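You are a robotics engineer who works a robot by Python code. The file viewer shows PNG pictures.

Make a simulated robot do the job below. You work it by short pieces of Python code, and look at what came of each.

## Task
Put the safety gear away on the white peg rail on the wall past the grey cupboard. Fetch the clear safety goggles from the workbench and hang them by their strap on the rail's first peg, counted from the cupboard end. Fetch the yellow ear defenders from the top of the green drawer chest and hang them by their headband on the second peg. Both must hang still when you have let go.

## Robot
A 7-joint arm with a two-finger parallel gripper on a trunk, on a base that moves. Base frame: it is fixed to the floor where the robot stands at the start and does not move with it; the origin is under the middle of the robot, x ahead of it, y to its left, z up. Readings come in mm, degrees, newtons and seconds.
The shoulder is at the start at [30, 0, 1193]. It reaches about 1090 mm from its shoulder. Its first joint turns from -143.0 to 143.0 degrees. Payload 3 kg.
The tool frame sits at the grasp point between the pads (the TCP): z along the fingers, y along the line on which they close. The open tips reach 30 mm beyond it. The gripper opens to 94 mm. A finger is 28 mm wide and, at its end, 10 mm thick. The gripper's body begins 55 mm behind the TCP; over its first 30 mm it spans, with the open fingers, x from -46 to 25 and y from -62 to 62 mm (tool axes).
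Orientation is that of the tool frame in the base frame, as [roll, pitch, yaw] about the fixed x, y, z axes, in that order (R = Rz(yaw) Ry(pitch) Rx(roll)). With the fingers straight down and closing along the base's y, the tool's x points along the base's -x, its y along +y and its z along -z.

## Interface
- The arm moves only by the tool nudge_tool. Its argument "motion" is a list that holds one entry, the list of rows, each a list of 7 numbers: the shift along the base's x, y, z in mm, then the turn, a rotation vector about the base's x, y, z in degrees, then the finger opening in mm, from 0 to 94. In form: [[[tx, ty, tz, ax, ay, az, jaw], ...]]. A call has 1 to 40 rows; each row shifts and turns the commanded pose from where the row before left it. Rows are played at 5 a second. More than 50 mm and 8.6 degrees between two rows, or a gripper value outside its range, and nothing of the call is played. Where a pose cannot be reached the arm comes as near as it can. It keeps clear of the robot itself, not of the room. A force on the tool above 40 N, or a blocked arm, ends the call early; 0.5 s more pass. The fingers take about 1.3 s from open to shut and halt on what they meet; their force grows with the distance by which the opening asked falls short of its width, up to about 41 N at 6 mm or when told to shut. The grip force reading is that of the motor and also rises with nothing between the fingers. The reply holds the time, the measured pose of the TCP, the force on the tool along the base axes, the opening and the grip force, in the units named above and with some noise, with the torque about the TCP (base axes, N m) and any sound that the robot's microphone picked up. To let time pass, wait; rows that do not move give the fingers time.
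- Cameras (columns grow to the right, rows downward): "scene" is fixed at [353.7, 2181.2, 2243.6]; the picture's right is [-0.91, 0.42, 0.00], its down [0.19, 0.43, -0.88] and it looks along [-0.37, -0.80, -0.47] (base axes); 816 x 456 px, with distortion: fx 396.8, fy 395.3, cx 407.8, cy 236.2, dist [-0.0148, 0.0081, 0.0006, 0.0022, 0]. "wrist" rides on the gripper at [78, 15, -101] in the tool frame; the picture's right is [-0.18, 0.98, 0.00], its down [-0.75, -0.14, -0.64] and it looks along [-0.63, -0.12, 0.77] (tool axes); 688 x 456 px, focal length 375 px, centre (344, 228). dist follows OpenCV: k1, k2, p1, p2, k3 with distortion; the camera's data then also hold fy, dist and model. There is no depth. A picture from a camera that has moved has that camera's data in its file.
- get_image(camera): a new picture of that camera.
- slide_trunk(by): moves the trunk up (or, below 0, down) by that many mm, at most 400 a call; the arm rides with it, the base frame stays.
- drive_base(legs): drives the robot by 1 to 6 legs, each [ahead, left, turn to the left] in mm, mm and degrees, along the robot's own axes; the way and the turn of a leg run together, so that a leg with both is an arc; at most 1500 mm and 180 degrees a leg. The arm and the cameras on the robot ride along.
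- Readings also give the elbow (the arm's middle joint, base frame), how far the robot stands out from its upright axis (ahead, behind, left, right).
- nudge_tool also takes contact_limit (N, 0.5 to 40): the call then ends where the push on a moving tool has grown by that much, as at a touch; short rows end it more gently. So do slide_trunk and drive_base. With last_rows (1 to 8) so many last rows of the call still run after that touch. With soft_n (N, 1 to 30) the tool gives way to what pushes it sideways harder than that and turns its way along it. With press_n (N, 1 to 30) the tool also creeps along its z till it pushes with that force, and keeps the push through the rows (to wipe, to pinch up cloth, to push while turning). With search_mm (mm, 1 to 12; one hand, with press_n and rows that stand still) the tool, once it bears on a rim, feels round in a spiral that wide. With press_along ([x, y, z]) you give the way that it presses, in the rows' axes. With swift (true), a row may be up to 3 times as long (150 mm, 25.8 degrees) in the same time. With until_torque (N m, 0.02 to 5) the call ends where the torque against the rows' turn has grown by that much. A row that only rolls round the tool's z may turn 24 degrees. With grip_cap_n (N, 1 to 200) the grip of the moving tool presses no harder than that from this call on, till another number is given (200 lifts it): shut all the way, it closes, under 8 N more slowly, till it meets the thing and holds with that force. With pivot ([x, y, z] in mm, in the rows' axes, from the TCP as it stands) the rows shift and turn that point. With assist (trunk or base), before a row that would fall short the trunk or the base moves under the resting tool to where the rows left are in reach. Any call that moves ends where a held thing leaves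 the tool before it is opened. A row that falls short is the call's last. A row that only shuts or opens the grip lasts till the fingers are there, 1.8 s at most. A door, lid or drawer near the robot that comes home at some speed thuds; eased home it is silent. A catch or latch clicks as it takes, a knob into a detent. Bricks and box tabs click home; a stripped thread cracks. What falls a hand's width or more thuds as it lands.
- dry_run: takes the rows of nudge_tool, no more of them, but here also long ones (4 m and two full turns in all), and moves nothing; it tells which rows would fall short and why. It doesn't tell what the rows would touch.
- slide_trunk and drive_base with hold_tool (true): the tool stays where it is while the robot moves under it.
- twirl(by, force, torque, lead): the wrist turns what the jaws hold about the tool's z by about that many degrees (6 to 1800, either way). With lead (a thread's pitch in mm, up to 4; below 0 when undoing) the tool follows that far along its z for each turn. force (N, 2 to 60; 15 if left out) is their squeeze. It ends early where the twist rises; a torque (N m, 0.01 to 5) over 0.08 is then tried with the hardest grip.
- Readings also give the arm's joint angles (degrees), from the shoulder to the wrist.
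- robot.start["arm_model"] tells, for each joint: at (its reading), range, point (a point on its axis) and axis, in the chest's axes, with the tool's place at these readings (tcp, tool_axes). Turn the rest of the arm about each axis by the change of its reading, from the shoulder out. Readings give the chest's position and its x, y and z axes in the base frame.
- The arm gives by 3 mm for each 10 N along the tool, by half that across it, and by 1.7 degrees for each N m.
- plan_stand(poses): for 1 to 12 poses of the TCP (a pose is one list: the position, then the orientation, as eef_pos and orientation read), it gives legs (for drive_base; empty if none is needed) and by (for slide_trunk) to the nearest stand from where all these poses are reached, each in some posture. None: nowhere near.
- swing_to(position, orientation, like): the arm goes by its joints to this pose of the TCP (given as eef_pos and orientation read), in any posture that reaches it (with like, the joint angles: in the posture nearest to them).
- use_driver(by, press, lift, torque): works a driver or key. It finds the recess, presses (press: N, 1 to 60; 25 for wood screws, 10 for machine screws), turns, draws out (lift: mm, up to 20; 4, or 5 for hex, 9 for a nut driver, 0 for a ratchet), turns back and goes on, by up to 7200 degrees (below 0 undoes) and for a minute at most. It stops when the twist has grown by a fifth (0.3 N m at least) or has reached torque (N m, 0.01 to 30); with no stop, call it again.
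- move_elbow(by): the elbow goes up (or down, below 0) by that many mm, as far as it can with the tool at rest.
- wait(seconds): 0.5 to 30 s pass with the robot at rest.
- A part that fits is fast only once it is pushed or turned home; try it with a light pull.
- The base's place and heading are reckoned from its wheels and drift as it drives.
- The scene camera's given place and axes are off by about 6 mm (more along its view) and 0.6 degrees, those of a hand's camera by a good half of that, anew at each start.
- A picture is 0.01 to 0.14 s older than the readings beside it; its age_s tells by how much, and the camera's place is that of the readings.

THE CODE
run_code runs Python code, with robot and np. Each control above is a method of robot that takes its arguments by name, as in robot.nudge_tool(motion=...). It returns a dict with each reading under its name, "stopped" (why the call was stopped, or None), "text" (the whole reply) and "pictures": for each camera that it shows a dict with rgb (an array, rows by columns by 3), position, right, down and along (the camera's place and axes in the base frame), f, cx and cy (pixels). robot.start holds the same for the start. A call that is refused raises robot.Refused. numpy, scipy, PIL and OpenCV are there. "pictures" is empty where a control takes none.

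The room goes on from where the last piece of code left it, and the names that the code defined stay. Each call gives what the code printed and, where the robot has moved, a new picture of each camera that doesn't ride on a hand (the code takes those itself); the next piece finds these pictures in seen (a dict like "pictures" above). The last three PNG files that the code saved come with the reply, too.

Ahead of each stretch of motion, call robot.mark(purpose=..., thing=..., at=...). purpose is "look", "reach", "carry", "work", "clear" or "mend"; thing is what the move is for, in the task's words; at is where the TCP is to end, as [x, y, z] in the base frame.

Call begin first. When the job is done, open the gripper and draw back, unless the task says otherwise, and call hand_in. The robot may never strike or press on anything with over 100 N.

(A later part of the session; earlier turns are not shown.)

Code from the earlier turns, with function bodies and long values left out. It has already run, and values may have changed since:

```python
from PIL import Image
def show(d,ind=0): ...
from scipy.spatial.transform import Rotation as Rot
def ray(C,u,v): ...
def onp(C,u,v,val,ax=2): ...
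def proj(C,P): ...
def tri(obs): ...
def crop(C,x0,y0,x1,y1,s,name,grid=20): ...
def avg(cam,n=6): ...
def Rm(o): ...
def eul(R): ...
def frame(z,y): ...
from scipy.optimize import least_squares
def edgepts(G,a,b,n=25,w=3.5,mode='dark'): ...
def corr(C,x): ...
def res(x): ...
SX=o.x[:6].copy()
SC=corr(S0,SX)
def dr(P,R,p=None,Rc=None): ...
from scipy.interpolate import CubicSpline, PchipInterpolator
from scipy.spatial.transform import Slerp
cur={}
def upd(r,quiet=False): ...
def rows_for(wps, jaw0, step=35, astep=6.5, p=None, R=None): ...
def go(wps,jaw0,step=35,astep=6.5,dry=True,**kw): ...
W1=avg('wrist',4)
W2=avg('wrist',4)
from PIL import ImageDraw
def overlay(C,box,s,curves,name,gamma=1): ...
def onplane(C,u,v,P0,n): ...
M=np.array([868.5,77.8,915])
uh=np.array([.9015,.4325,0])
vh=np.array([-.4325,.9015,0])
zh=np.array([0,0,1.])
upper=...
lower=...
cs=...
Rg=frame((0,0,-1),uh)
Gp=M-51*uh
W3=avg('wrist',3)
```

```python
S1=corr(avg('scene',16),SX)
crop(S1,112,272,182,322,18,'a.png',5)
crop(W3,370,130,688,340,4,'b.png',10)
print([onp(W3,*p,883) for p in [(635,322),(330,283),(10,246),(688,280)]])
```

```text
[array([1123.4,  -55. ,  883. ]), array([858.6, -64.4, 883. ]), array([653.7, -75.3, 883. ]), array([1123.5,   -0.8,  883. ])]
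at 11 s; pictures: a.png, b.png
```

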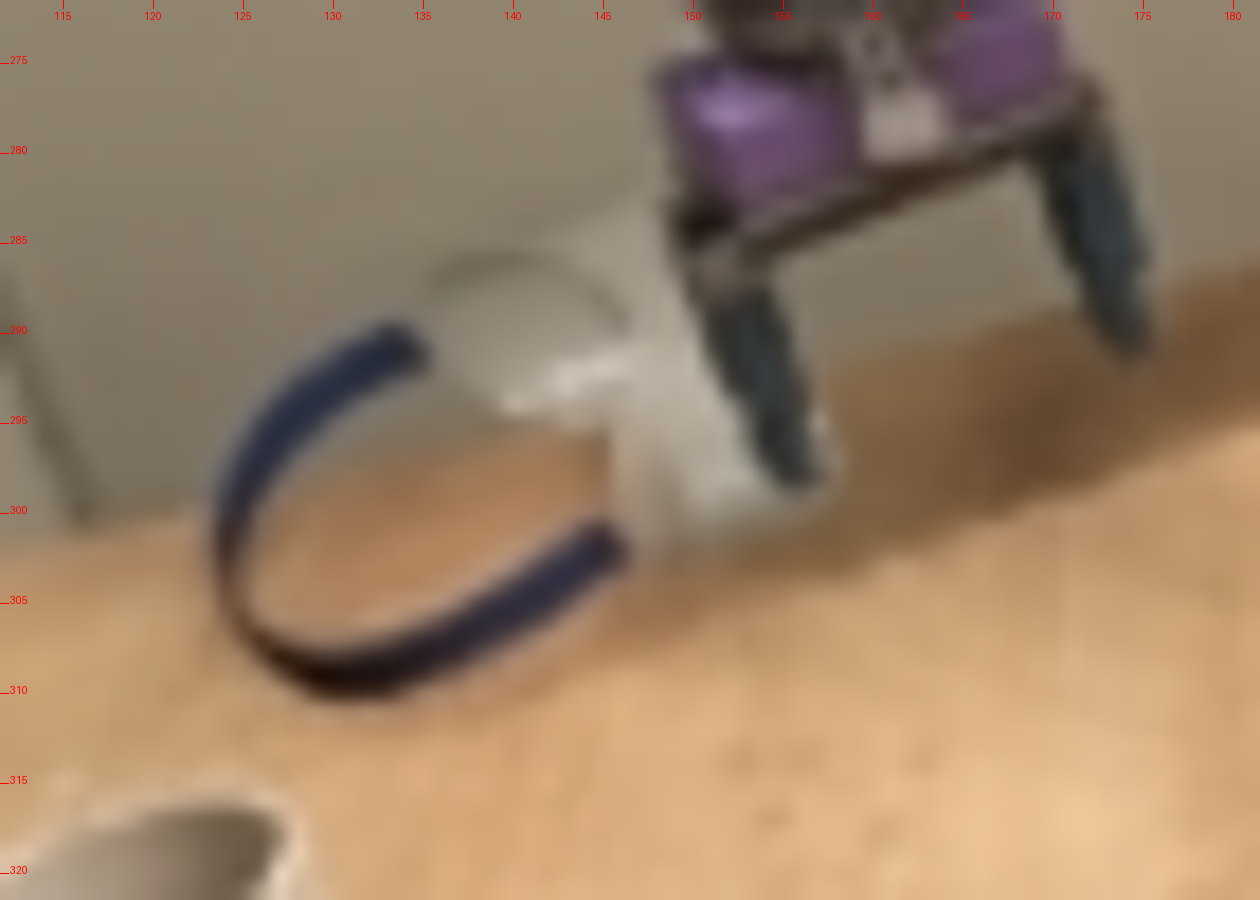

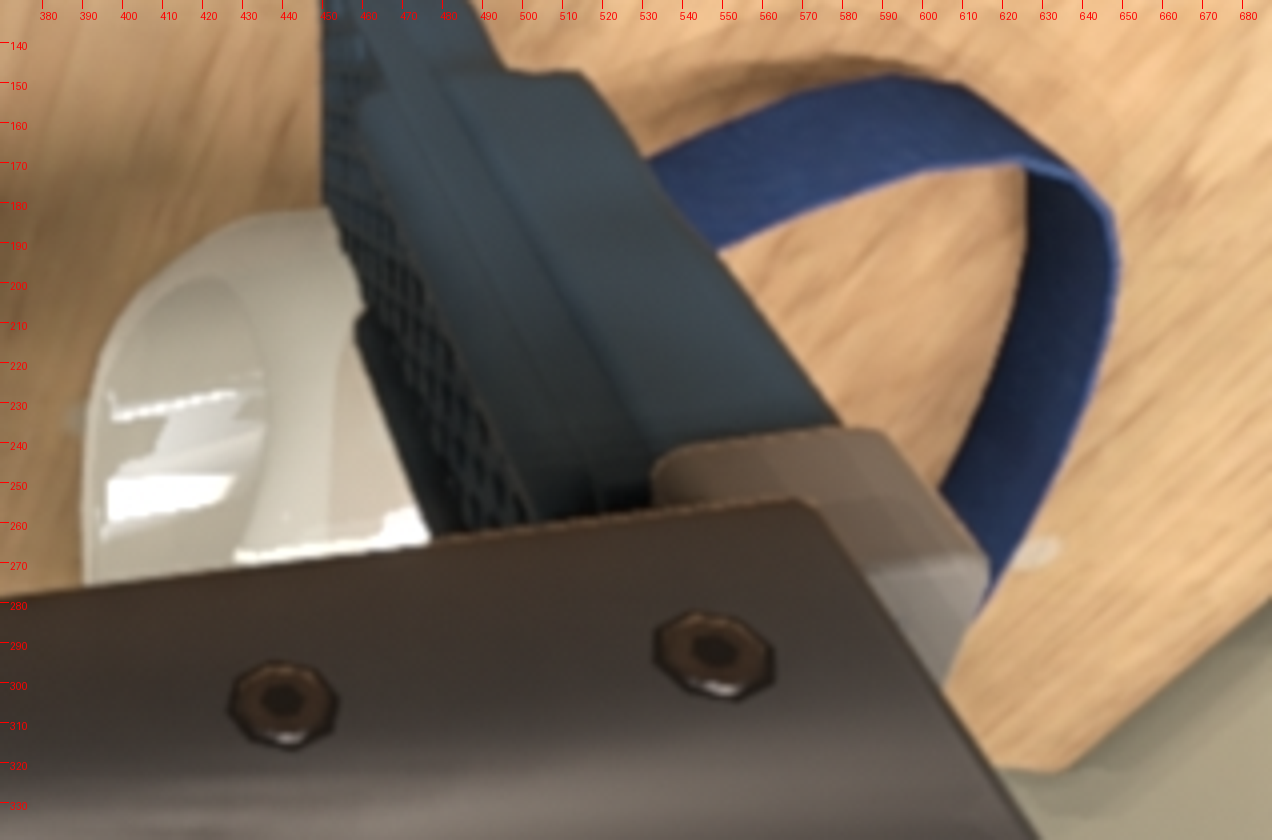

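```python
print('old',onp(SC,151,295,916),onp(SC,163.2,306.3,914))
print('new',onp(S1,134.2,291,916),onp(S1,144.8,302,914))
# strap model in goggles coordinates (u,v,z rel. to M)
t=16;n=np.sin(np.radians(t))*uh+np.cos(np.radians(t))*zh
Bm=np.stack([uh,vh,zh],1)
U=(np.array([onplane(W2,*p,M+9*n,n) for p in upper])-M)@Bm;L=(np.array([onplane(W2,*p,M-9*n,n) for p in lower])-M)@Bm
def sym(X):
    X=X[X[:,1]>0]; Y=X[::-1]*[1,-1,1]; Z=np.r_[X,Y]
    s=np.r_[0,np.cumsum(np.linalg.norm(np.diff(Z,axis=0),axis=1))]
    return CubicSpline(s,Z)(np.linspace(0,s[-1],200))
Um,Lm=sym(U),sym(L)
def place(X,x):
    R=Rot.from_euler('z',x[2],degrees=True).as_matrix(); return X@R.T+[x[0],x[1],915]
up3=[(549,192),(570,183),(600,172),(624,170),(638,174),(647,184),(649,197),(645,217),(637,238),(627,258),(617,277)]
lo3=[(531,169),(550,160),(570,152),(593,148),(610,151),(626,180),(624,197),(619,217),(611,238),(604,250)]
def dcurve(q,pts):
    return [np.min(np.linalg.norm(q-np.array(p),axis=1)) for p in pts]
def dens(X): 
    return CubicSpline(np.arange(len(X)),X)(np.linspace(0,len(X)-1,1500))
Ud,Ld=dens(Um),dens(Lm)
def res(x):
    r=dcurve(proj(W3,place(Ud,x)),up3)+dcurve(proj(W3,place(Ld,x)),lo3)
    e=proj(S1,place(np.array([[0,-76,1],[0,76,-1]]),x))-np.array([(134.2,291),(144.8,302)])
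    return np.r_[np.array(r)/2,e.ravel()*2]
o=least_squares(res,[945,20,22]);print(o.x,res(o.x)); GX=o.x
overlay(W3,(370,130,688,340),4,[(place(Um,GX),'lime'),(place(Lm,GX),'red')],'b.png')
overlay(S1,(112,272,182,322),18,[(place(Um,GX),'lime'),(place(Lm,GX),'red'),(np.array([[1123,-55,883],[525,-76,883]]),'yellow')],'a.png')
print(place(np.array([[-51,0,0],[-35,0,0],[0,-76,0],[0,76,0],[79,0,-22],[55,62,-15],[-50,-50,-32],[-50,50,-32]]),GX))
```

```text
old [904.9   7.8 916. ] [836.5 143.5 914. ]
new [994.8 -72.7 916. ] [930.   61.7 914. ]
[958.9  -6.9  24. ] [ 0.6  1.2  0.8  0.2  0.5  0.6  0.4  0.1  0.5  0.8  0.4  0.3  0.1  0.3  0.6  0.6  0.4  0.6  0.6  0.5  1.   2.1 -1.1  0.8 -0. ]
[[ 912.3  -27.7  915. ]
 [ 926.9  -21.2  915. ]
 [ 989.8  -76.4  915. ]
 [ 927.9   62.5  915. ]
 [1031.    25.2  893. ]
 [ 983.8   72.1  900. ]
 [ 933.6  -73.   883. ]
 [ 892.8   18.3  883. ]]
at 11 s; pictures: b.png, a.png
```

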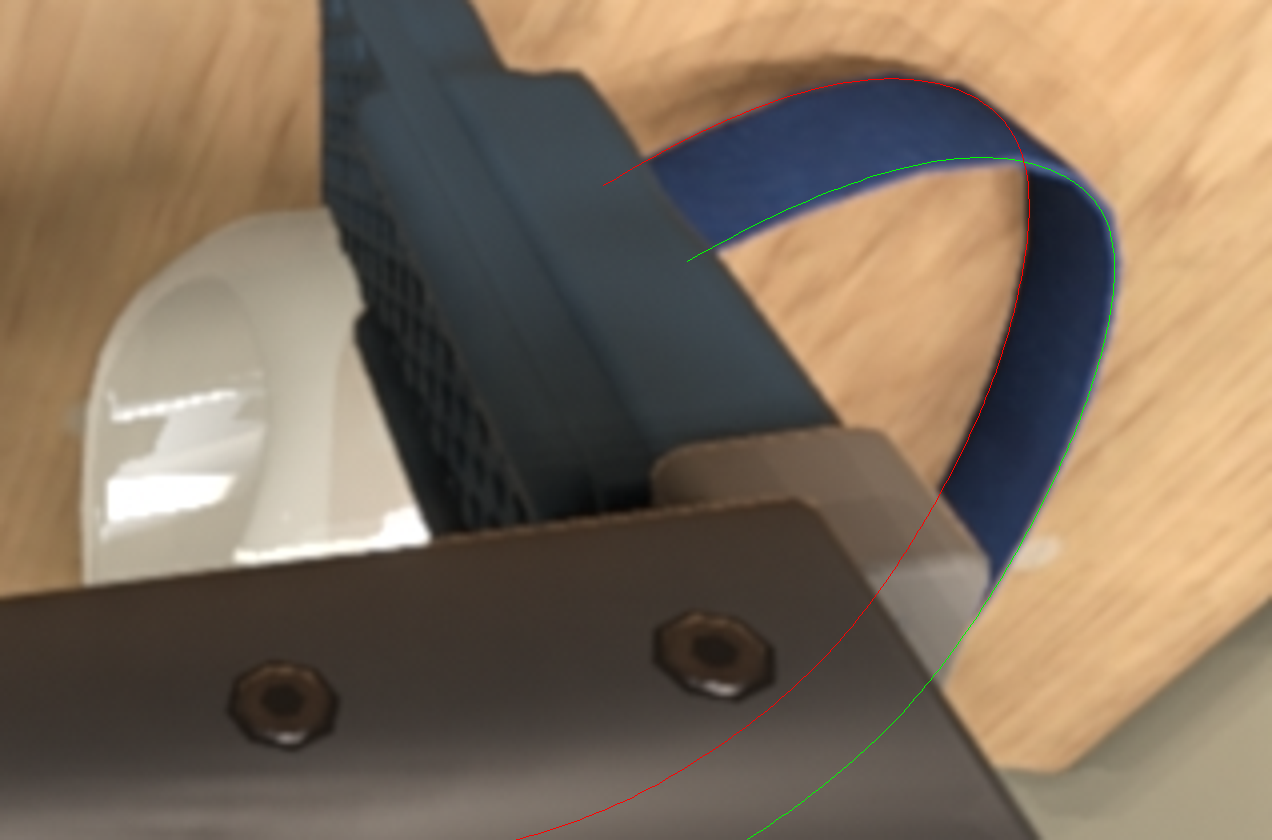

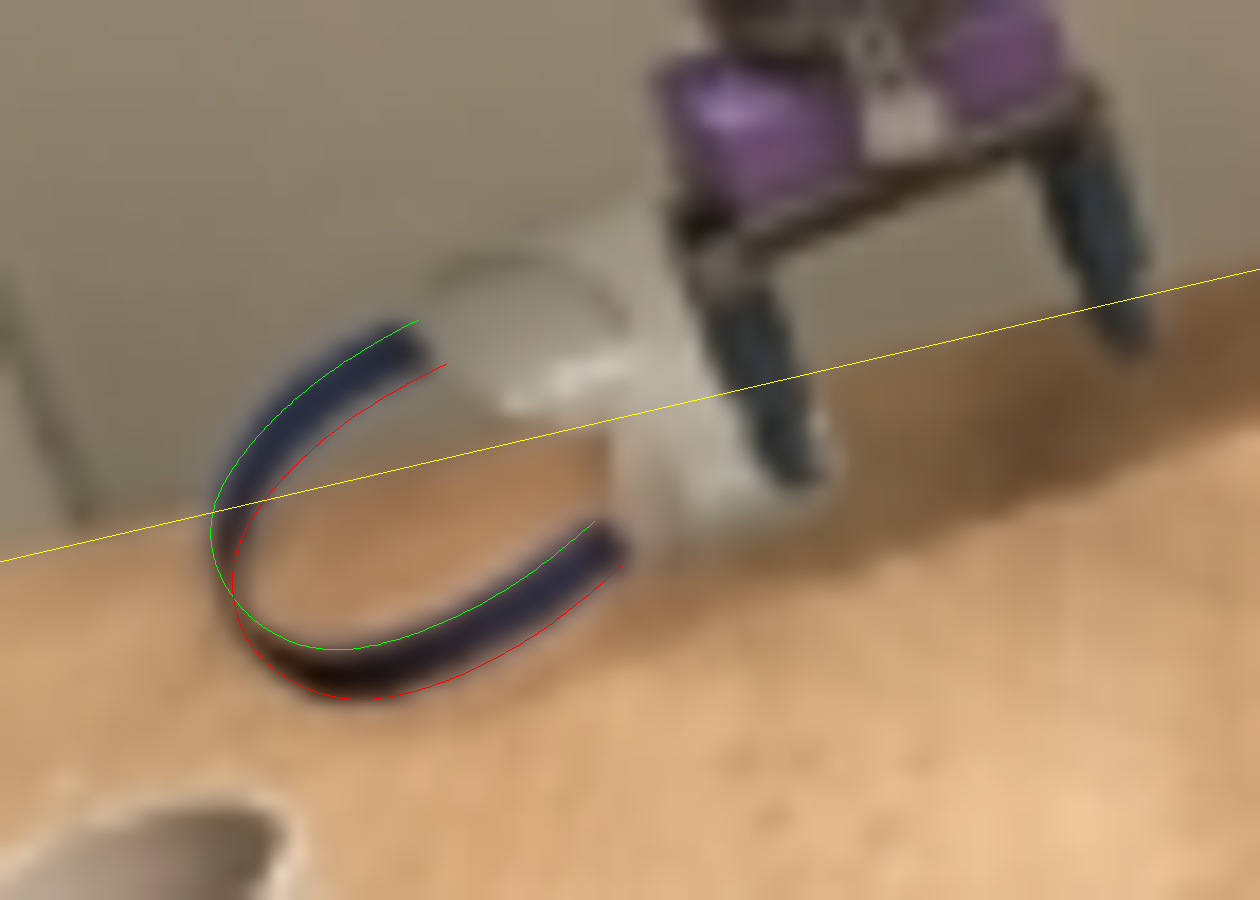

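```python
Cm=(Um+Lm)/2
i=np.argmin(np.linalg.norm(Cm[:100,:2]-[54,68.5],axis=1)); Cw=place(Cm,GX)
tg=Cw[i+12]-Cw[i-12]; tg[2]=0; tg/=np.linalg.norm(tg); nm=np.array([-tg[1],tg[0],0])
print(i,Cm[i],Cw[i],tg.round(3).tolist(),nm.round(3).tolist())
def strap_pose(tilt,c=Cw[i],tg=tg,nm=nm,clear=4):
    t=np.radians(tilt); z=np.sin(t)*tg-np.cos(t)*zh; R=frame(z,nm)
    zt=883+clear+30*np.cos(t)+14*np.sin(t)
    s=(zt-c[2])/np.cos(t)
    return c-s*z,R
for tl in (22,25,28,31,34):
    P,R=strap_pose(tl)
    print(tl,P,dr(P,R,cur['p'],cur['R'])[:200],'|',dr(P+[-10,0,70],R,cur['p'],cur['R'])[:100])
```

```text
44 [ 54.7  68.5 -15.7] [980.9  77.9 899.3] [0.975, -0.222, 0.0] [0.222, 0.975, 0.0]
22 [972.7  79.8 920.1] would fall short: row 1 (row 1: the arm can't take that pose from this posture; short by 95.0 mm and 33.0 degrees; no clear posture reaches the last pose from here; it does with the base 100.0 mm ahea | would fall short: row 1 (row 1: the arm can't take that pose from this posture; short by 73.0 mm and
25 [971.5  80.1 920.1] would fall short: row 1 (row 1: the arm can't take that pose from this posture; short by 82.0 mm and 31.0 degrees; no clear posture reaches the last pose from here; it does with the base 100.0 mm ahea | would fall short: row 1 (row 1: the arm can't take that pose from this posture; short by 49.0 mm and
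28 [970.2  80.4 920.1] would fall short: row 1 (row 1: the arm can't take that pose from this posture; short by 62.0 mm and 24.0 degrees; no clear posture reaches the last pose from here; it does with the base 100.0 mm ahea | would fall short: row 1 (row 1: the arm can't take that pose from this posture; short by 16.0 mm and
31 [968.8  80.7 919.9] would fall short: row 1 (row 1: the arm can't take that pose from this posture; short by 30.0 mm and 11.0 degrees; no clear posture reaches the last pose from here; it does with the base 100.0 mm ahea | every row is in reach
34 [967.5  81.  919.7] every row is in reach | every row is in reach
at 11 s; pictures: scene
```

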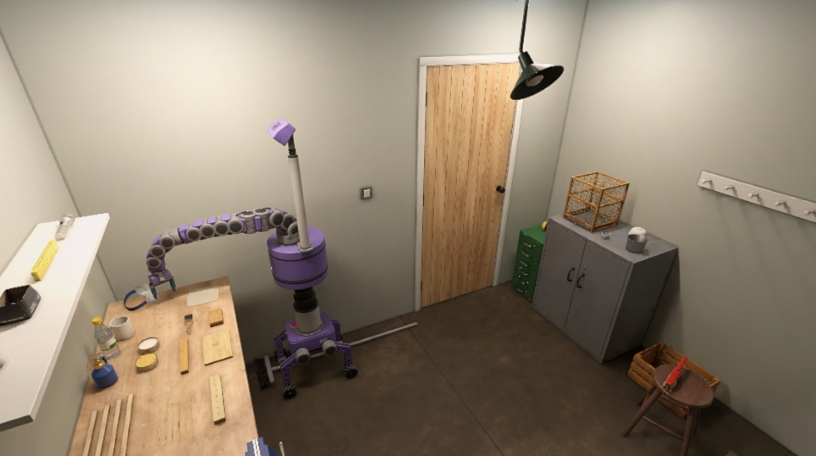

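```python
for off in ([0,0,-60],[0,0,-120],[0,0,-180],[20,0,0],[20,0,-100]):
    for tl in (22,25,28,31):
        P,R=strap_pose(tl)
        t=dr(P-np.array(off),R,cur['p'],cur['R']); t2=dr(P-np.array(off)+[-10,0,70],R,cur['p'],cur['R'])
        print(off,tl,t[:20],'|',t2[:20])
for z in (935,945,955): print(z,(onp(SC,165,286.5,z)-M)@Bm,(onp(W2,365,240.5,z)-M)@Bm,(onp(W2,400,239,z-10)-M)@Bm)
```

```text
[0, 0, -60] 22 would fall short: ro | would fall short: ro
[0, 0, -60] 25 would fall short: ro | would fall short: ro
[0, 0, -60] 28 would fall short: ro | would fall short: ro
[0, 0, -60] 31 would fall short: ro | every row is in reac
[0, 0, -120] 22 would fall short: ro | would fall short: ro
[0, 0, -120] 25 would fall short: ro | would fall short: ro
[0, 0, -120] 28 would fall short: ro | would fall short: ro
[0, 0, -120] 31 would fall short: ro | every row is in reac
[0, 0, -180] 22 would fall short: ro | would fall short: ro
[0, 0, -180] 25 would fall short: ro | would fall short: ro
[0, 0, -180] 28 would fall short: ro | would fall short: ro
[0, 0, -180] 31 would fall short: ro | would fall short: ro
[20, 0, 0] 22 would fall short: ro | would fall short: ro
[20, 0, 0] 25 would fall short: ro | every row is in reac
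[20, 0, 0] 28 would fall short: ro | every row is in reac
[20, 0, 0] 31 every row is in reac | every row is in reac
[20, 0, -100] 22 would fall short: ro | would fall short: ro
[20, 0, -100] 25 would fall short: ro | every row is in reac
[20, 0, -100] 28 every row is in reac | every row is in reac
[20, 0, -100] 31 every row is in reac | every row is in reac
935 [-73.4 -71.6  20. ] [-43.4 -72.4  20. ] [-13.2 -81.9  10. ]
945 [-69.5 -54.8  30. ] [-43.5 -63.4  30. ] [-14.5 -72.9  20. ]
955 [-65.5 -38.1  40. ] [-43.6 -54.4  40. ] [-15.9 -63.8  30. ]
at 11 s; pictures: scene
```

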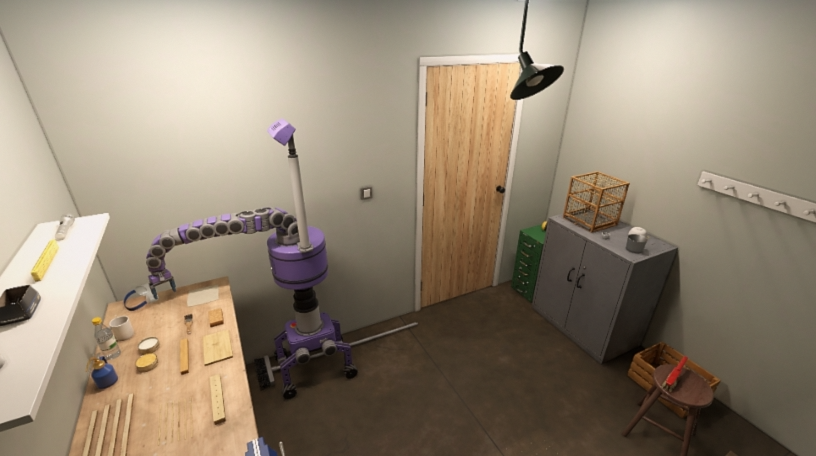

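```python
def totool(C,p,R):
    D=dict(C); D['position']=R.T@(np.array(C['position'])-p)
    for k in('right','down','along'): D[k]=R.T@np.array(C[k])
    return D
WT=totool(W3,cur['p'],cur['R']); print(WT['position'])
for z in (-55,-60,-65): print(z,onp(WT,105,313,z),onp(WT,570,255,z))
for x in (12,15,18,25): print('x',x,onp(WT,105,313,x,0),onp(WT,570,255,x,0),onp(WT,55,400,x,0),onp(WT,632,345,x,0))
print('tips',onp(WT,450,117,14,0),onp(WT,232,156,14,0),onp(WT,450,180,-14,0),onp(WT,255,208,-14,0))
print('outer',[onp(WT,*p,14,0) for p in [(475,116),(494,146),(514,148),(579,236),(592,237),(533,243)]])
```

```text
[  78.    16.5 -101.9]
-55 [ 25.8 -42.2 -55. ] [ 26.   46.9 -55. ]
-60 [ 31.4 -35.9 -60. ] [ 31.5  43.7 -60. ]
-65 [ 37.  -29.6 -65. ] [ 37.1  40.5 -65. ]
x 12 [ 12.  -57.7 -42.6] [ 12.   55.1 -42.4] [ 12.  -57.2 -64.9] [ 12.   55.5 -65. ]
x 15 [ 15.  -54.3 -45.3] [ 15.   53.4 -45.1] [ 15.  -53.9 -66.6] [ 15.   53.7 -66.6]
x 18 [ 18. -51. -48.] [ 18.   51.6 -47.8] [ 18.  -50.5 -68.3] [ 18.   52.  -68.3]
x 25 [ 25.  -43.1 -54.3] [ 25.   47.5 -54.1] [ 25.  -42.7 -72.2] [ 25.   47.8 -72.2]
tips [14.  44.5 30.3] [ 14.  -39.9  28.7] [-14.   44.5  30.5] [-14.  -40.7  31.6]
outer [array([14. , 52.9, 27.8]), array([14. , 52.8,  5.1]), array([14. , 57.9,  2.1]), array([ 14. ,  58.2, -38.9]), array([ 14. ,  60.5, -39.7]), array([ 14. ,  48.2, -39.3])]
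at 11 s; pictures: none, as the robot has not moved
```

```python
Ps,Rs=strap_pose(34,clear=7); print(Ps)
robot.mark(purpose='mend',thing='clear safety goggles (strap)',at=Ps.round().tolist())
Rmid=Slerp([0,1],Rot.from_matrix([cur['R'],Rs]))(0.25).as_matrix()
go([(np.array([832,68,1012.]),Rmid,65),(np.array([900,80,1012.]),Slerp([0,1],Rot.from_matrix([cur['R'],Rs]))(0.8).as_matrix(),38),(Ps+[-14,3,58],Rs,30)],84.6,step=30)
W4=avg('wrist',4)
overlay(W4,(0,0,688,456),2,[(place(Um,GX),'lime'),(place(Lm,GX),'red'),(Cw[i:i+1],'yellow')],'w4.png')
```

```text
[965.5  81.4 922.7]
clock: 14.4 | eef_pos: [951.7, 86.1, 981.6] | orientation: [-179.7, 33.6, 167.3] | ft_force: [0.0, -0.4, -0.2] | torque: [0.0, -0.01, -0.02] | gripper_width: 29.6 | grip_force: 0.0 | joint angles: [-15.5, 29.2, 4.0, 4.4, -16.6, 14.7, 28.9] | elbow: [608.9, 89.7, 1260.4] | joints allow a turn about the tool's z of: [150.0, -210.0] | trunk travel left (down, up): [-185.0, 205.0] | robot x, y, heading: [89.6, 2.0, -0.1] | stands out: [894.0, 276.0, 236.0, 236.0] | chest position: [93.2, -0.1, 1176.1] | chest axes: [[1.0, 0.0012, -0.0035], [-0.0012, 1.0, -0.0015], [0.0035, 0.0015, 1.0]] | stops so far: 1, the hardest at 48 N
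at 14 s; pictures: scene, w4.png
```

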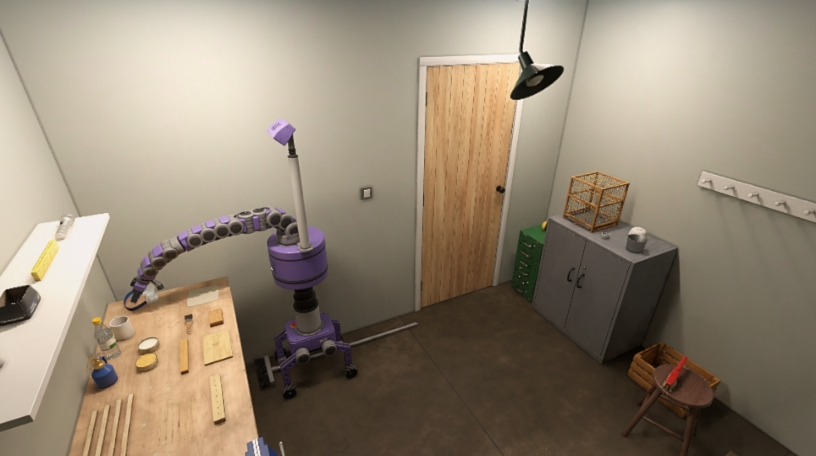

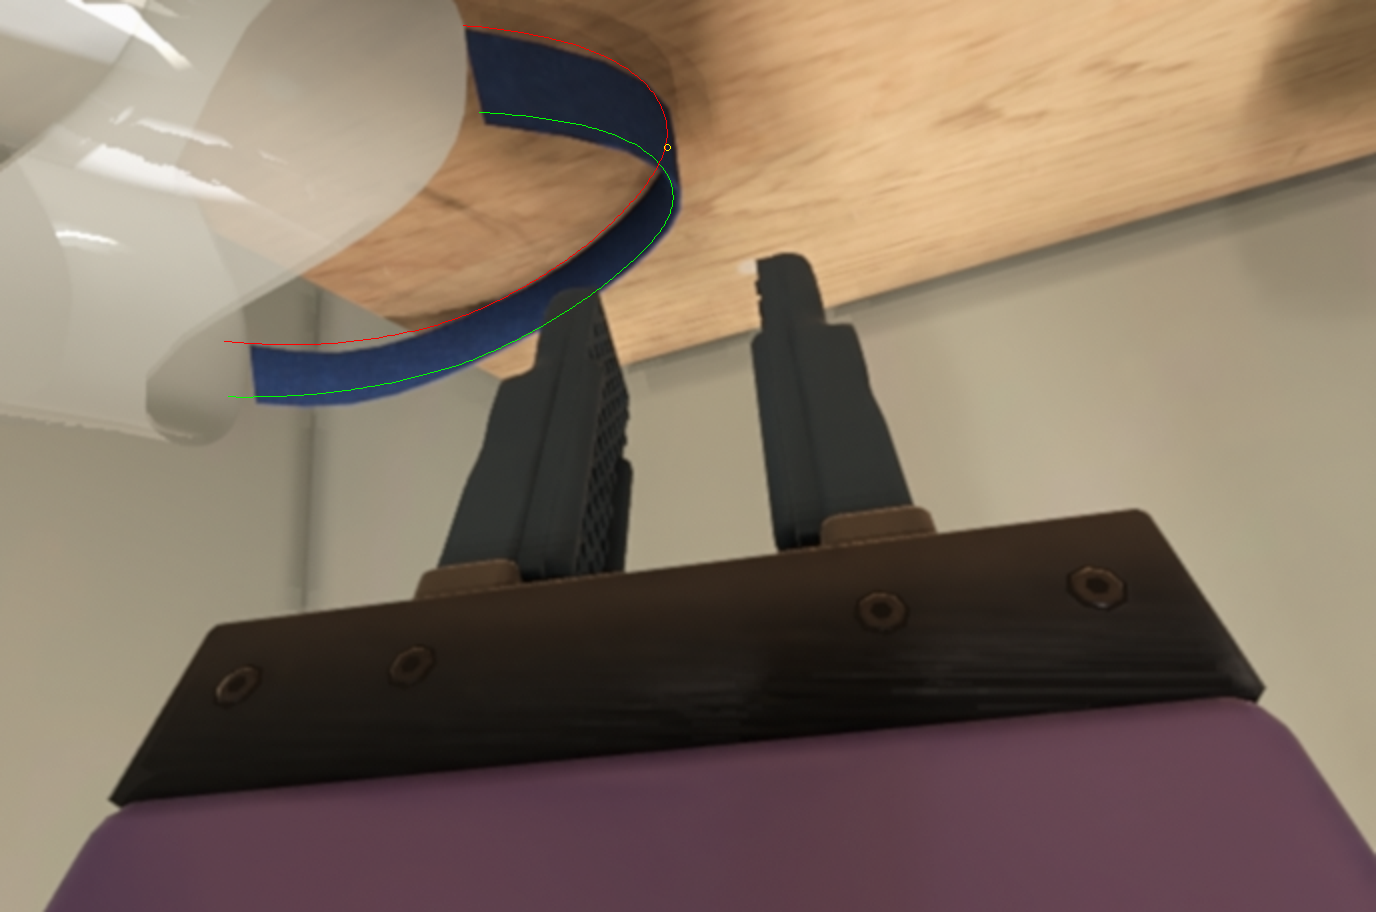

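```python
Pq=Ps+[1,0,0.5]
go([(Pq+[-3,0,25],Rs,30),(Pq,Rs,30)],30,step=12,contact_limit=4)
W5=avg('wrist',4)
overlay(W5,(0,0,688,456),2,[(place(Um,GX),'lime'),(place(Lm,GX),'red'),(Cw[i:i+1],'yellow')],'w4.png',0.8)
```

```text
clock: 18.0 | eef_pos: [965.8, 81.7, 921.4] | orientation: [179.8, 34.0, 167.1] | ft_force: [0.8, 0.3, -0.2] | torque: [0.02, 0.01, -0.01] | gripper_width: 29.6 | grip_force: 0.1 | joint angles: [-9.0, 34.2, -0.1, -1.2, -15.8, 17.0, 28.8] | elbow: [616.5, 80.7, 1175.0] | joints allow a turn about the tool's z of: [140.0, -200.0] | trunk travel left (down, up): [-185.0, 205.0] | robot x, y, heading: [89.6, 2.0, -0.1] | stands out: [909.0, 276.0, 236.0, 236.0] | chest position: [93.0, 2.1, 1175.6] | chest axes: [[1.0, 0.0011, -0.0034], [-0.0011, 1.0, -0.0014], [0.0034, 0.0014, 1.0]] | stops so far: 1, the hardest at 48 N
at 18 s; pictures: scene, w4.png
```

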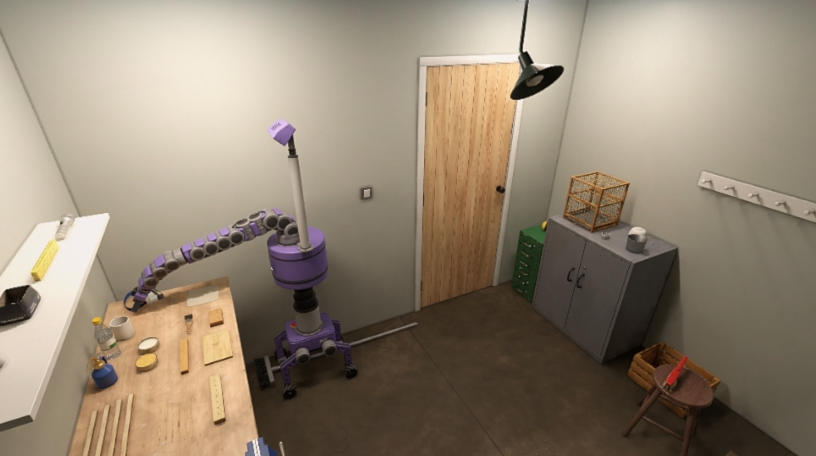

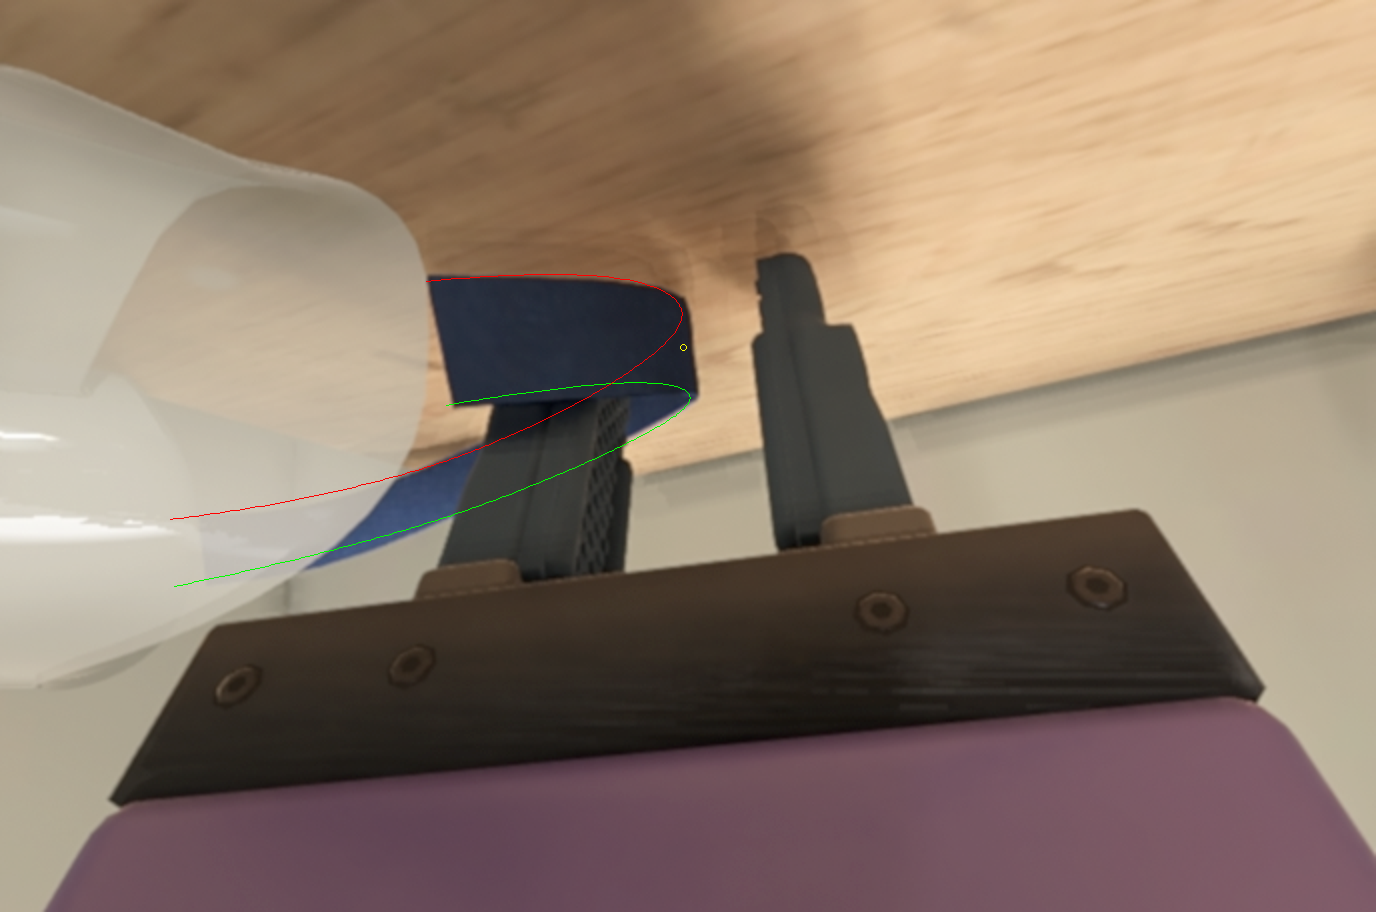

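```python
robot.mark(purpose='reach',thing='clear safety goggles (strap)',at=Pq.round().tolist())
upd(robot.nudge_tool(motion=[[[0,0,0,0,0,0,j] for j in (20,12,6,0,0,0)]],grip_cap_n=30))
W6=avg('wrist',4)
overlay(W6,(0,0,688,456),2,[(place(Um,GX),'lime'),(place(Lm,GX),'red')],'w4.png',0.8)
```

```text
clock: 20.2 | eef_pos: [966.0, 81.5, 921.5] | orientation: [179.5, 34.0, 166.9] | ft_force: [0.5, 0.5, -0.4] | mean force: [-0.18, -0.02, -0.01] | torque: [0.08, -0.04, -0.03] | gripper_width: 7.8 | grip_force: 27.4 | joint angles: [-8.6, 34.0, -0.3, -0.9, -15.6, 16.7, 29.0] | elbow: [616.1, 78.3, 1177.8] | joints allow a turn about the tool's z of: [140.0, -200.0] | trunk travel left (down, up): [-185.0, 205.0] | robot x, y, heading: [89.6, 2.0, -0.1] | stands out: [906.0, 276.0, 236.0, 236.0] | chest position: [93.4, 2.0, 1175.6] | chest axes: [[1.0, 0.0012, -0.0037], [-0.0012, 1.0, -0.0013], [0.0037, 0.0013, 1.0]] | stops so far: 1, the hardest at 48 N
at 20 s; pictures: scene, w4.png
```

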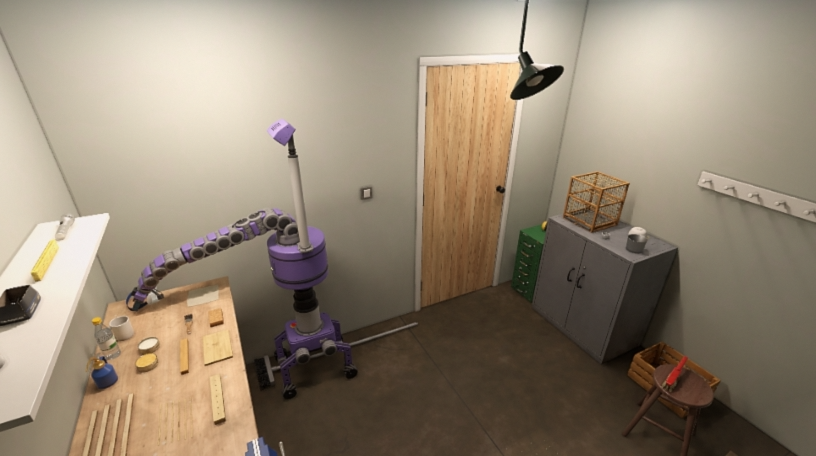

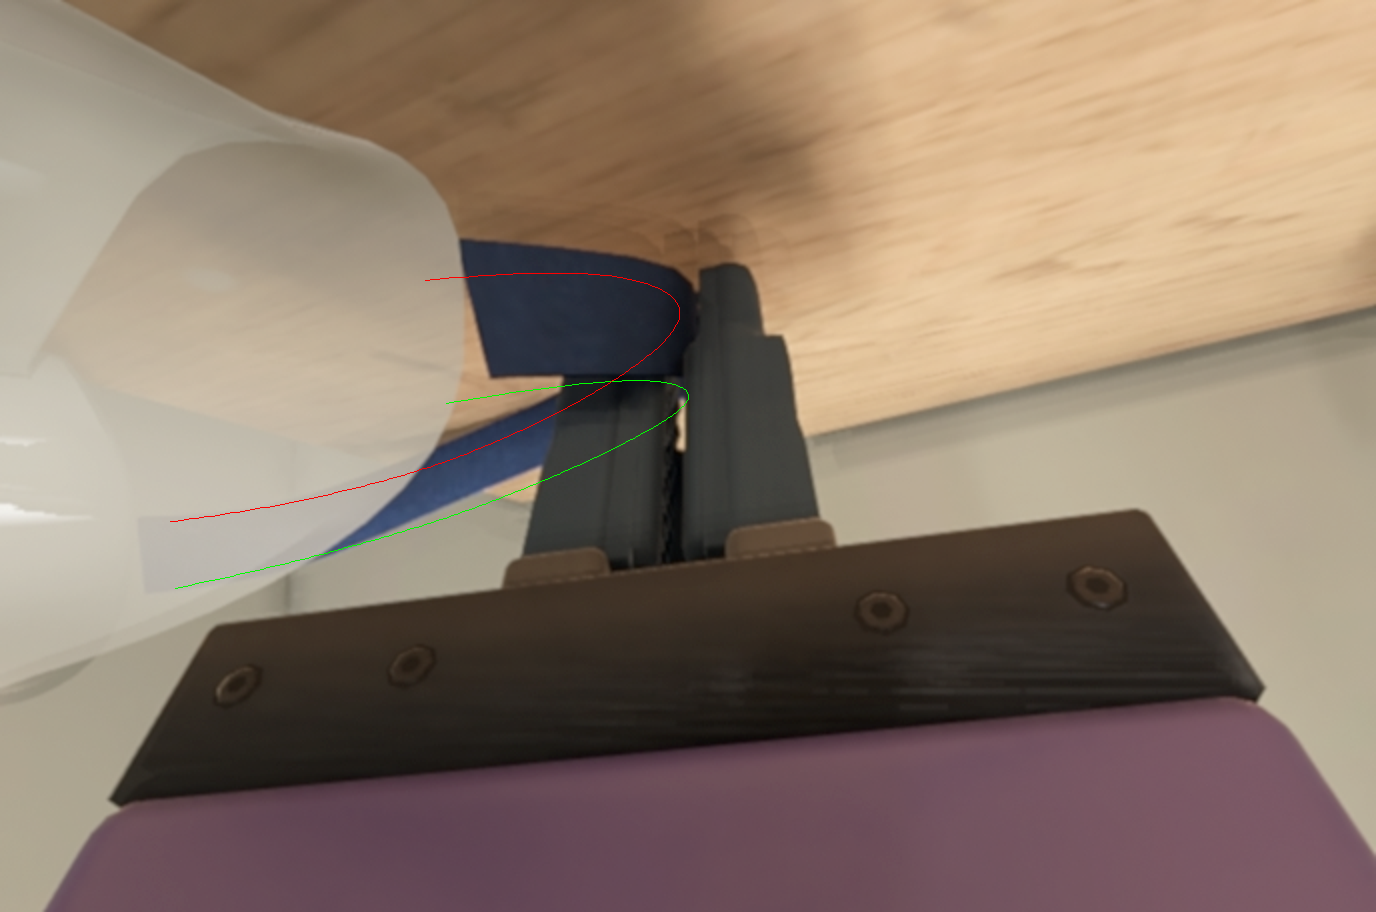

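```python
WT6=totool(W6,cur['p'],cur['R']); pg,Rgr=cur['p'].copy(),cur['R'].copy()
robot.mark(purpose='carry',thing='clear safety goggles',at=[935,110,985])
go([(cur['p']+[-4,3,25],cur['R'],0),(np.array([935,110,985.]),cur['R'],0)],0,step=15)
W7=avg('wrist',4); WT7=totool(W7,cur['p'],cur['R'])
crop(W7,0,0,688,456,2,'w4.png',20)
S2=corr(avg('scene',12),SX); crop(S2,105,245,195,325,12,'a.png',5)
```

```text
clock: 22.7 | eef_pos: [936.2, 110.1, 986.3] | orientation: [179.8, 34.1, 167.1] | ft_force: [0.1, 0.0, -0.2] | torque: [0.06, -0.04, 0.02] | gripper_width: 7.7 | grip_force: 27.7 | joint angles: [-13.5, 27.5, 1.2, 6.9, -21.0, 13.3, 36.6] | elbow: [601.6, 101.8, 1278.3] | joints allow a turn about the tool's z of: [150.0, -210.0] | trunk travel left (down, up): [-185.0, 205.0] | robot x, y, heading: [89.6, 2.0, -0.1] | stands out: [877.0, 276.0, 236.0, 236.0] | chest position: [93.3, 2.3, 1175.6] | chest axes: [[1.0, 0.0013, -0.0037], [-0.0013, 1.0, -0.0015], [0.0037, 0.0015, 1.0]] | stops so far: 1, the hardest at 48 N
at 23 s; pictures: scene, w4.png, a.png
```

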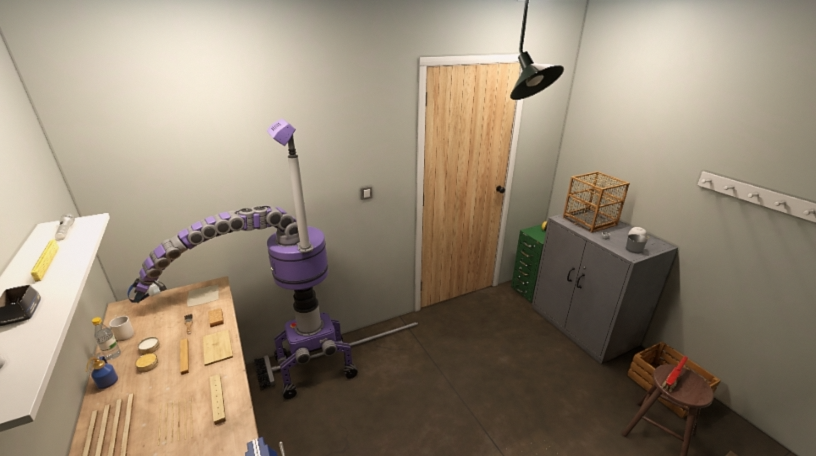

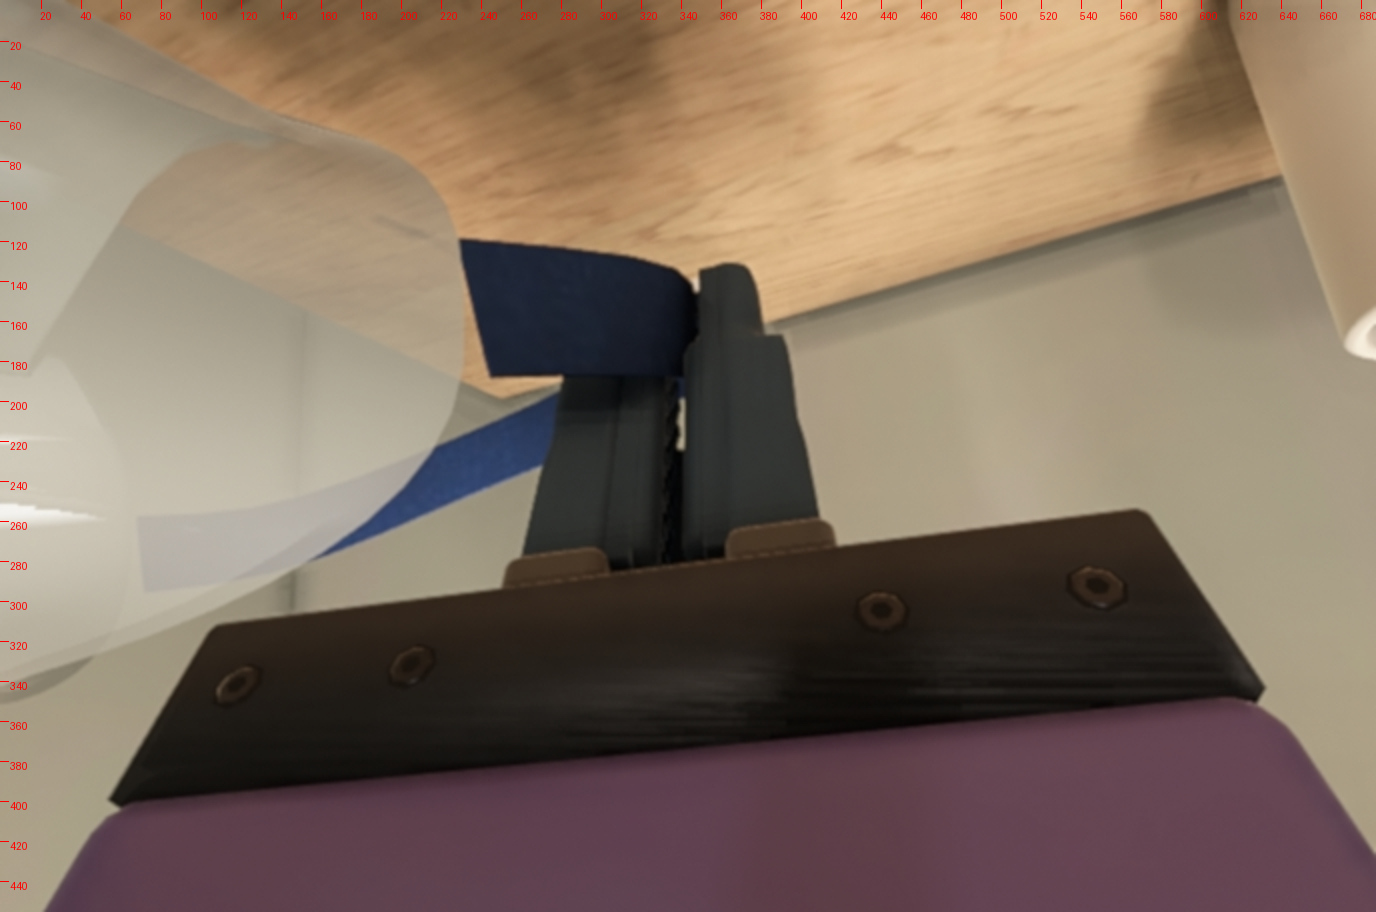

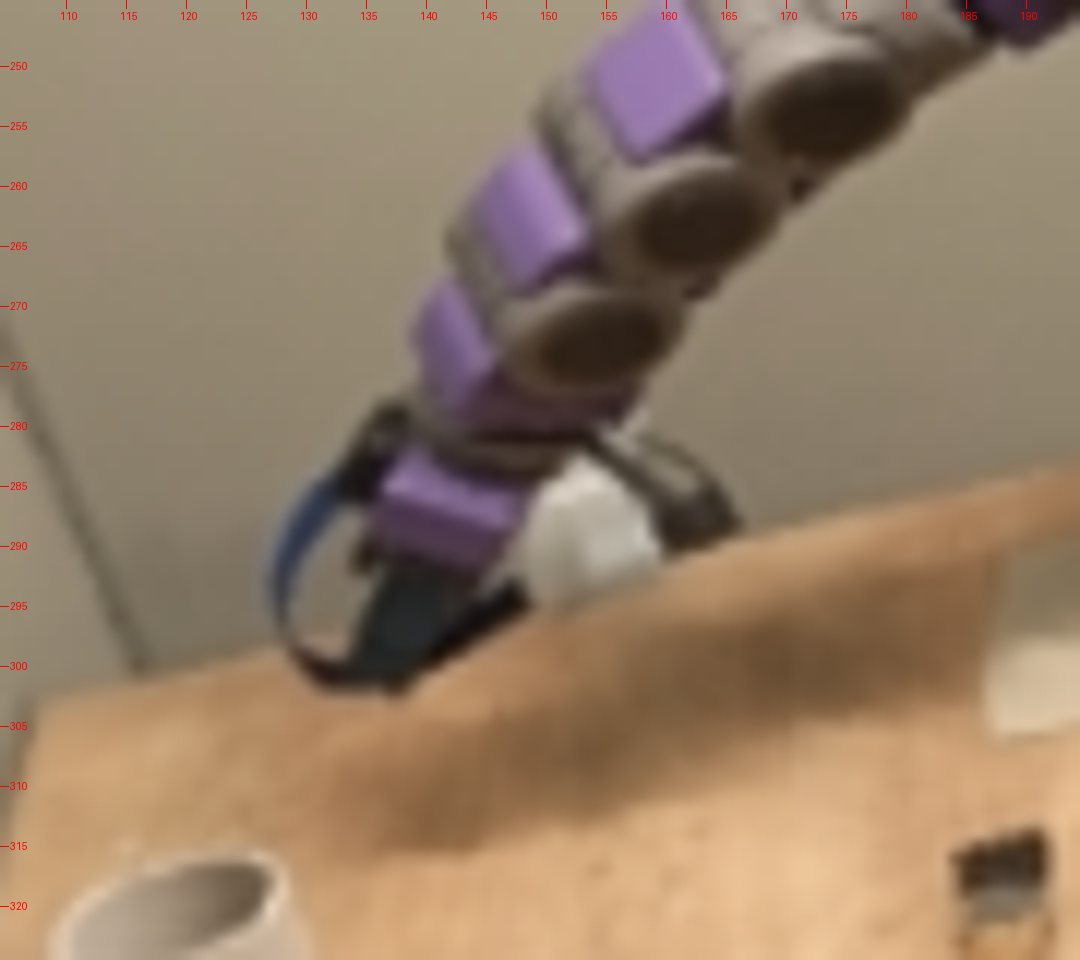

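```python
Rg0=Rot.from_euler('z',GX[2],degrees=True).as_matrix()
R_tg0=Rgr.T@Rg0; t_tg0=Rgr.T@(np.array([GX[0],GX[1],915])-pg)
WTc=dict(WT7); WTc['position']=WT7['position']+[0,-2,0]
def gpose(x): return Rot.from_rotvec(x[:3],degrees=True).as_matrix()@R_tg0, t_tg0+x[3:6]
def gpts(X,x): R,t=gpose(x); return X@R.T+t
lo7=[(260,121.5),(290,125),(315,129),(335,134.5),(275,197),(250,208),(220,221),(180,238),(130,253)]
up7=[(280,187.5),(310,187.5),(335,188),(268,233),(230,249),(190,266),(160,278),(110,291)]
def res(x):
    r=dcurve(proj(WTc,gpts(Ud,x)),up7)+dcurve(proj(WTc,gpts(Ld,x)),lo7)
    e=proj(WTc,gpts(np.array([Lm[0],Um[0],Lm[-1],Um[-1]]),x))-np.array([(229.5,119),(244.5,188),(68.5,258),(71,295)])
    c=gpts(Cm,x)[:100]; k=np.argmax(c[:,1])
    return np.r_[np.array(r)/2,e.ravel()/2,(c[k,1]-1.5)/1,x[:3]/15,x[3:]/15]
o=least_squares(res,np.zeros(6)); print(o.x,res(o.x)); R_tg,t_tg=gpose(o.x)
overlay(WTc,(0,0,688,456),2,[(Um@R_tg.T+t_tg,'lime'),(Lm@R_tg.T+t_tg,'red')],'w4.png')
apex_g=np.array([79.5,0,-22.5]); com_g=np.array([-33,0,-1.])
print('apex',R_tg@apex_g+t_tg,'com',R_tg@com_g+t_tg); print(R_tg.round(2).tolist())
# room frame
ang=np.radians(1.9); wn=np.array([np.cos(ang),np.sin(ang),0]); wy=np.array([-np.sin(ang),np.cos(ang),0])
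Pw=np.array([-2306,835.6,0])
for n,b,k in [('p1',(710,181),(703,180.3)),('p2',(733,187.5),(725.3,187.2)),('p3',(757,194.5),(749.3,194.8)),('p4',(784,202.5),(776,203))]:
    Bp=onplane(SC,*b,Pw+18*wn,wn); K=onplane(SC,*k,Bp,wy); print(n,Bp,K,(K-Bp)@wn)
print('board',onplane(SC,702,170.5,Pw+18*wn,wn),onplane(SC,696.5,184,Pw+18*wn,wn))
for n,p,z in [('stool foot1',(624,435),0),('stool foot2',(639,405),0),('stool foot4',(694,435),0),('stoolL',(654,374),480),('stoolF',(665,392),480),('stoolT',(669,364),480),('crate',(628,373),0),('crate2',(684,418),0)]:
    print(n,onp(SC,*p,z))
print('cuptop',onplane(SC,633,263,[-1873,835,0],wn),onplane(SC,549,217,[-1873,835,0],wn),onplane(SC,677,247.5,[-1873,835,0],wy))
for z in (1900,1950,2000,2050): print('lamp low',onp(SC,514,99,z),onp(SC,535,82,z+60))
```

```text
[ 3.4  0.6  2.2  5.4  2.3 -6.5] [ 0.9  2.6  3.3  1.4  0.9  0.8  2.3  2.2  1.6  0.3  1.3  1.2  1.7  2.1  1.8  0.2  1.6  0.1  3.8 -0.4  1.7 -0.9  1.1 -0.4  0.4 -0.2  0.2  0.   0.1  0.4  0.2
 -0.4]
apex [-42.9 -42.8  63. ] com [  21.1 -103.7  -10. ]
[[-0.68, 0.47, -0.57], [0.55, 0.84, 0.03], [0.49, -0.29, -0.82]]
p1 [-2289.2   871.2  1394.9] [-2207.    873.9  1412.6] 82.20315555146108
p2 [-2293.4   999.2  1397.7] [-2203.8  1002.2  1414.8] 89.64471196610074
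p3 [-2297.5  1122.1  1399.2] [-2209.   1125.   1413.2] 88.56701825394858
p4 [-2301.7  1248.5  1399.9] [-2208.1  1251.6  1414.8] 93.68610422987463
board [-2287.    807.   1442.3] [-2287.    804.7  1352.1]
stool foot1 [-1520.   1326.9     0. ]
stool foot2 [-1798.1  1213.1     0. ]
stool foot4 [-1915.3  1506.1     0. ]
stoolL [-1600.   1311.1   480. ]
stoolF [-1539.9  1421.3   480. ]
stoolT [-1749.6  1296.2   480. ]
crate [-1967.7   988.7     0. ]
crate2 [-1975.9  1402.1     0. ]
cuptop [-1872.7   826.3   879.9] [-1847.9    79.4   885.3] [-2307.8   820.6   890. ]
lamp low [-1016.4   494.3  1900. ] [-1228.    390.5  1960. ]
lamp low [-816.7  740.2 1950. ] [-948.7  706.8 2010. ]
lamp low [-617.   986.1 2000. ] [-669.4 1023.1 2060. ]
lamp low [-417.3 1232.1 2050. ] [-390.1 1339.3 2110. ]
at 23 s; pictures: w4.png
```

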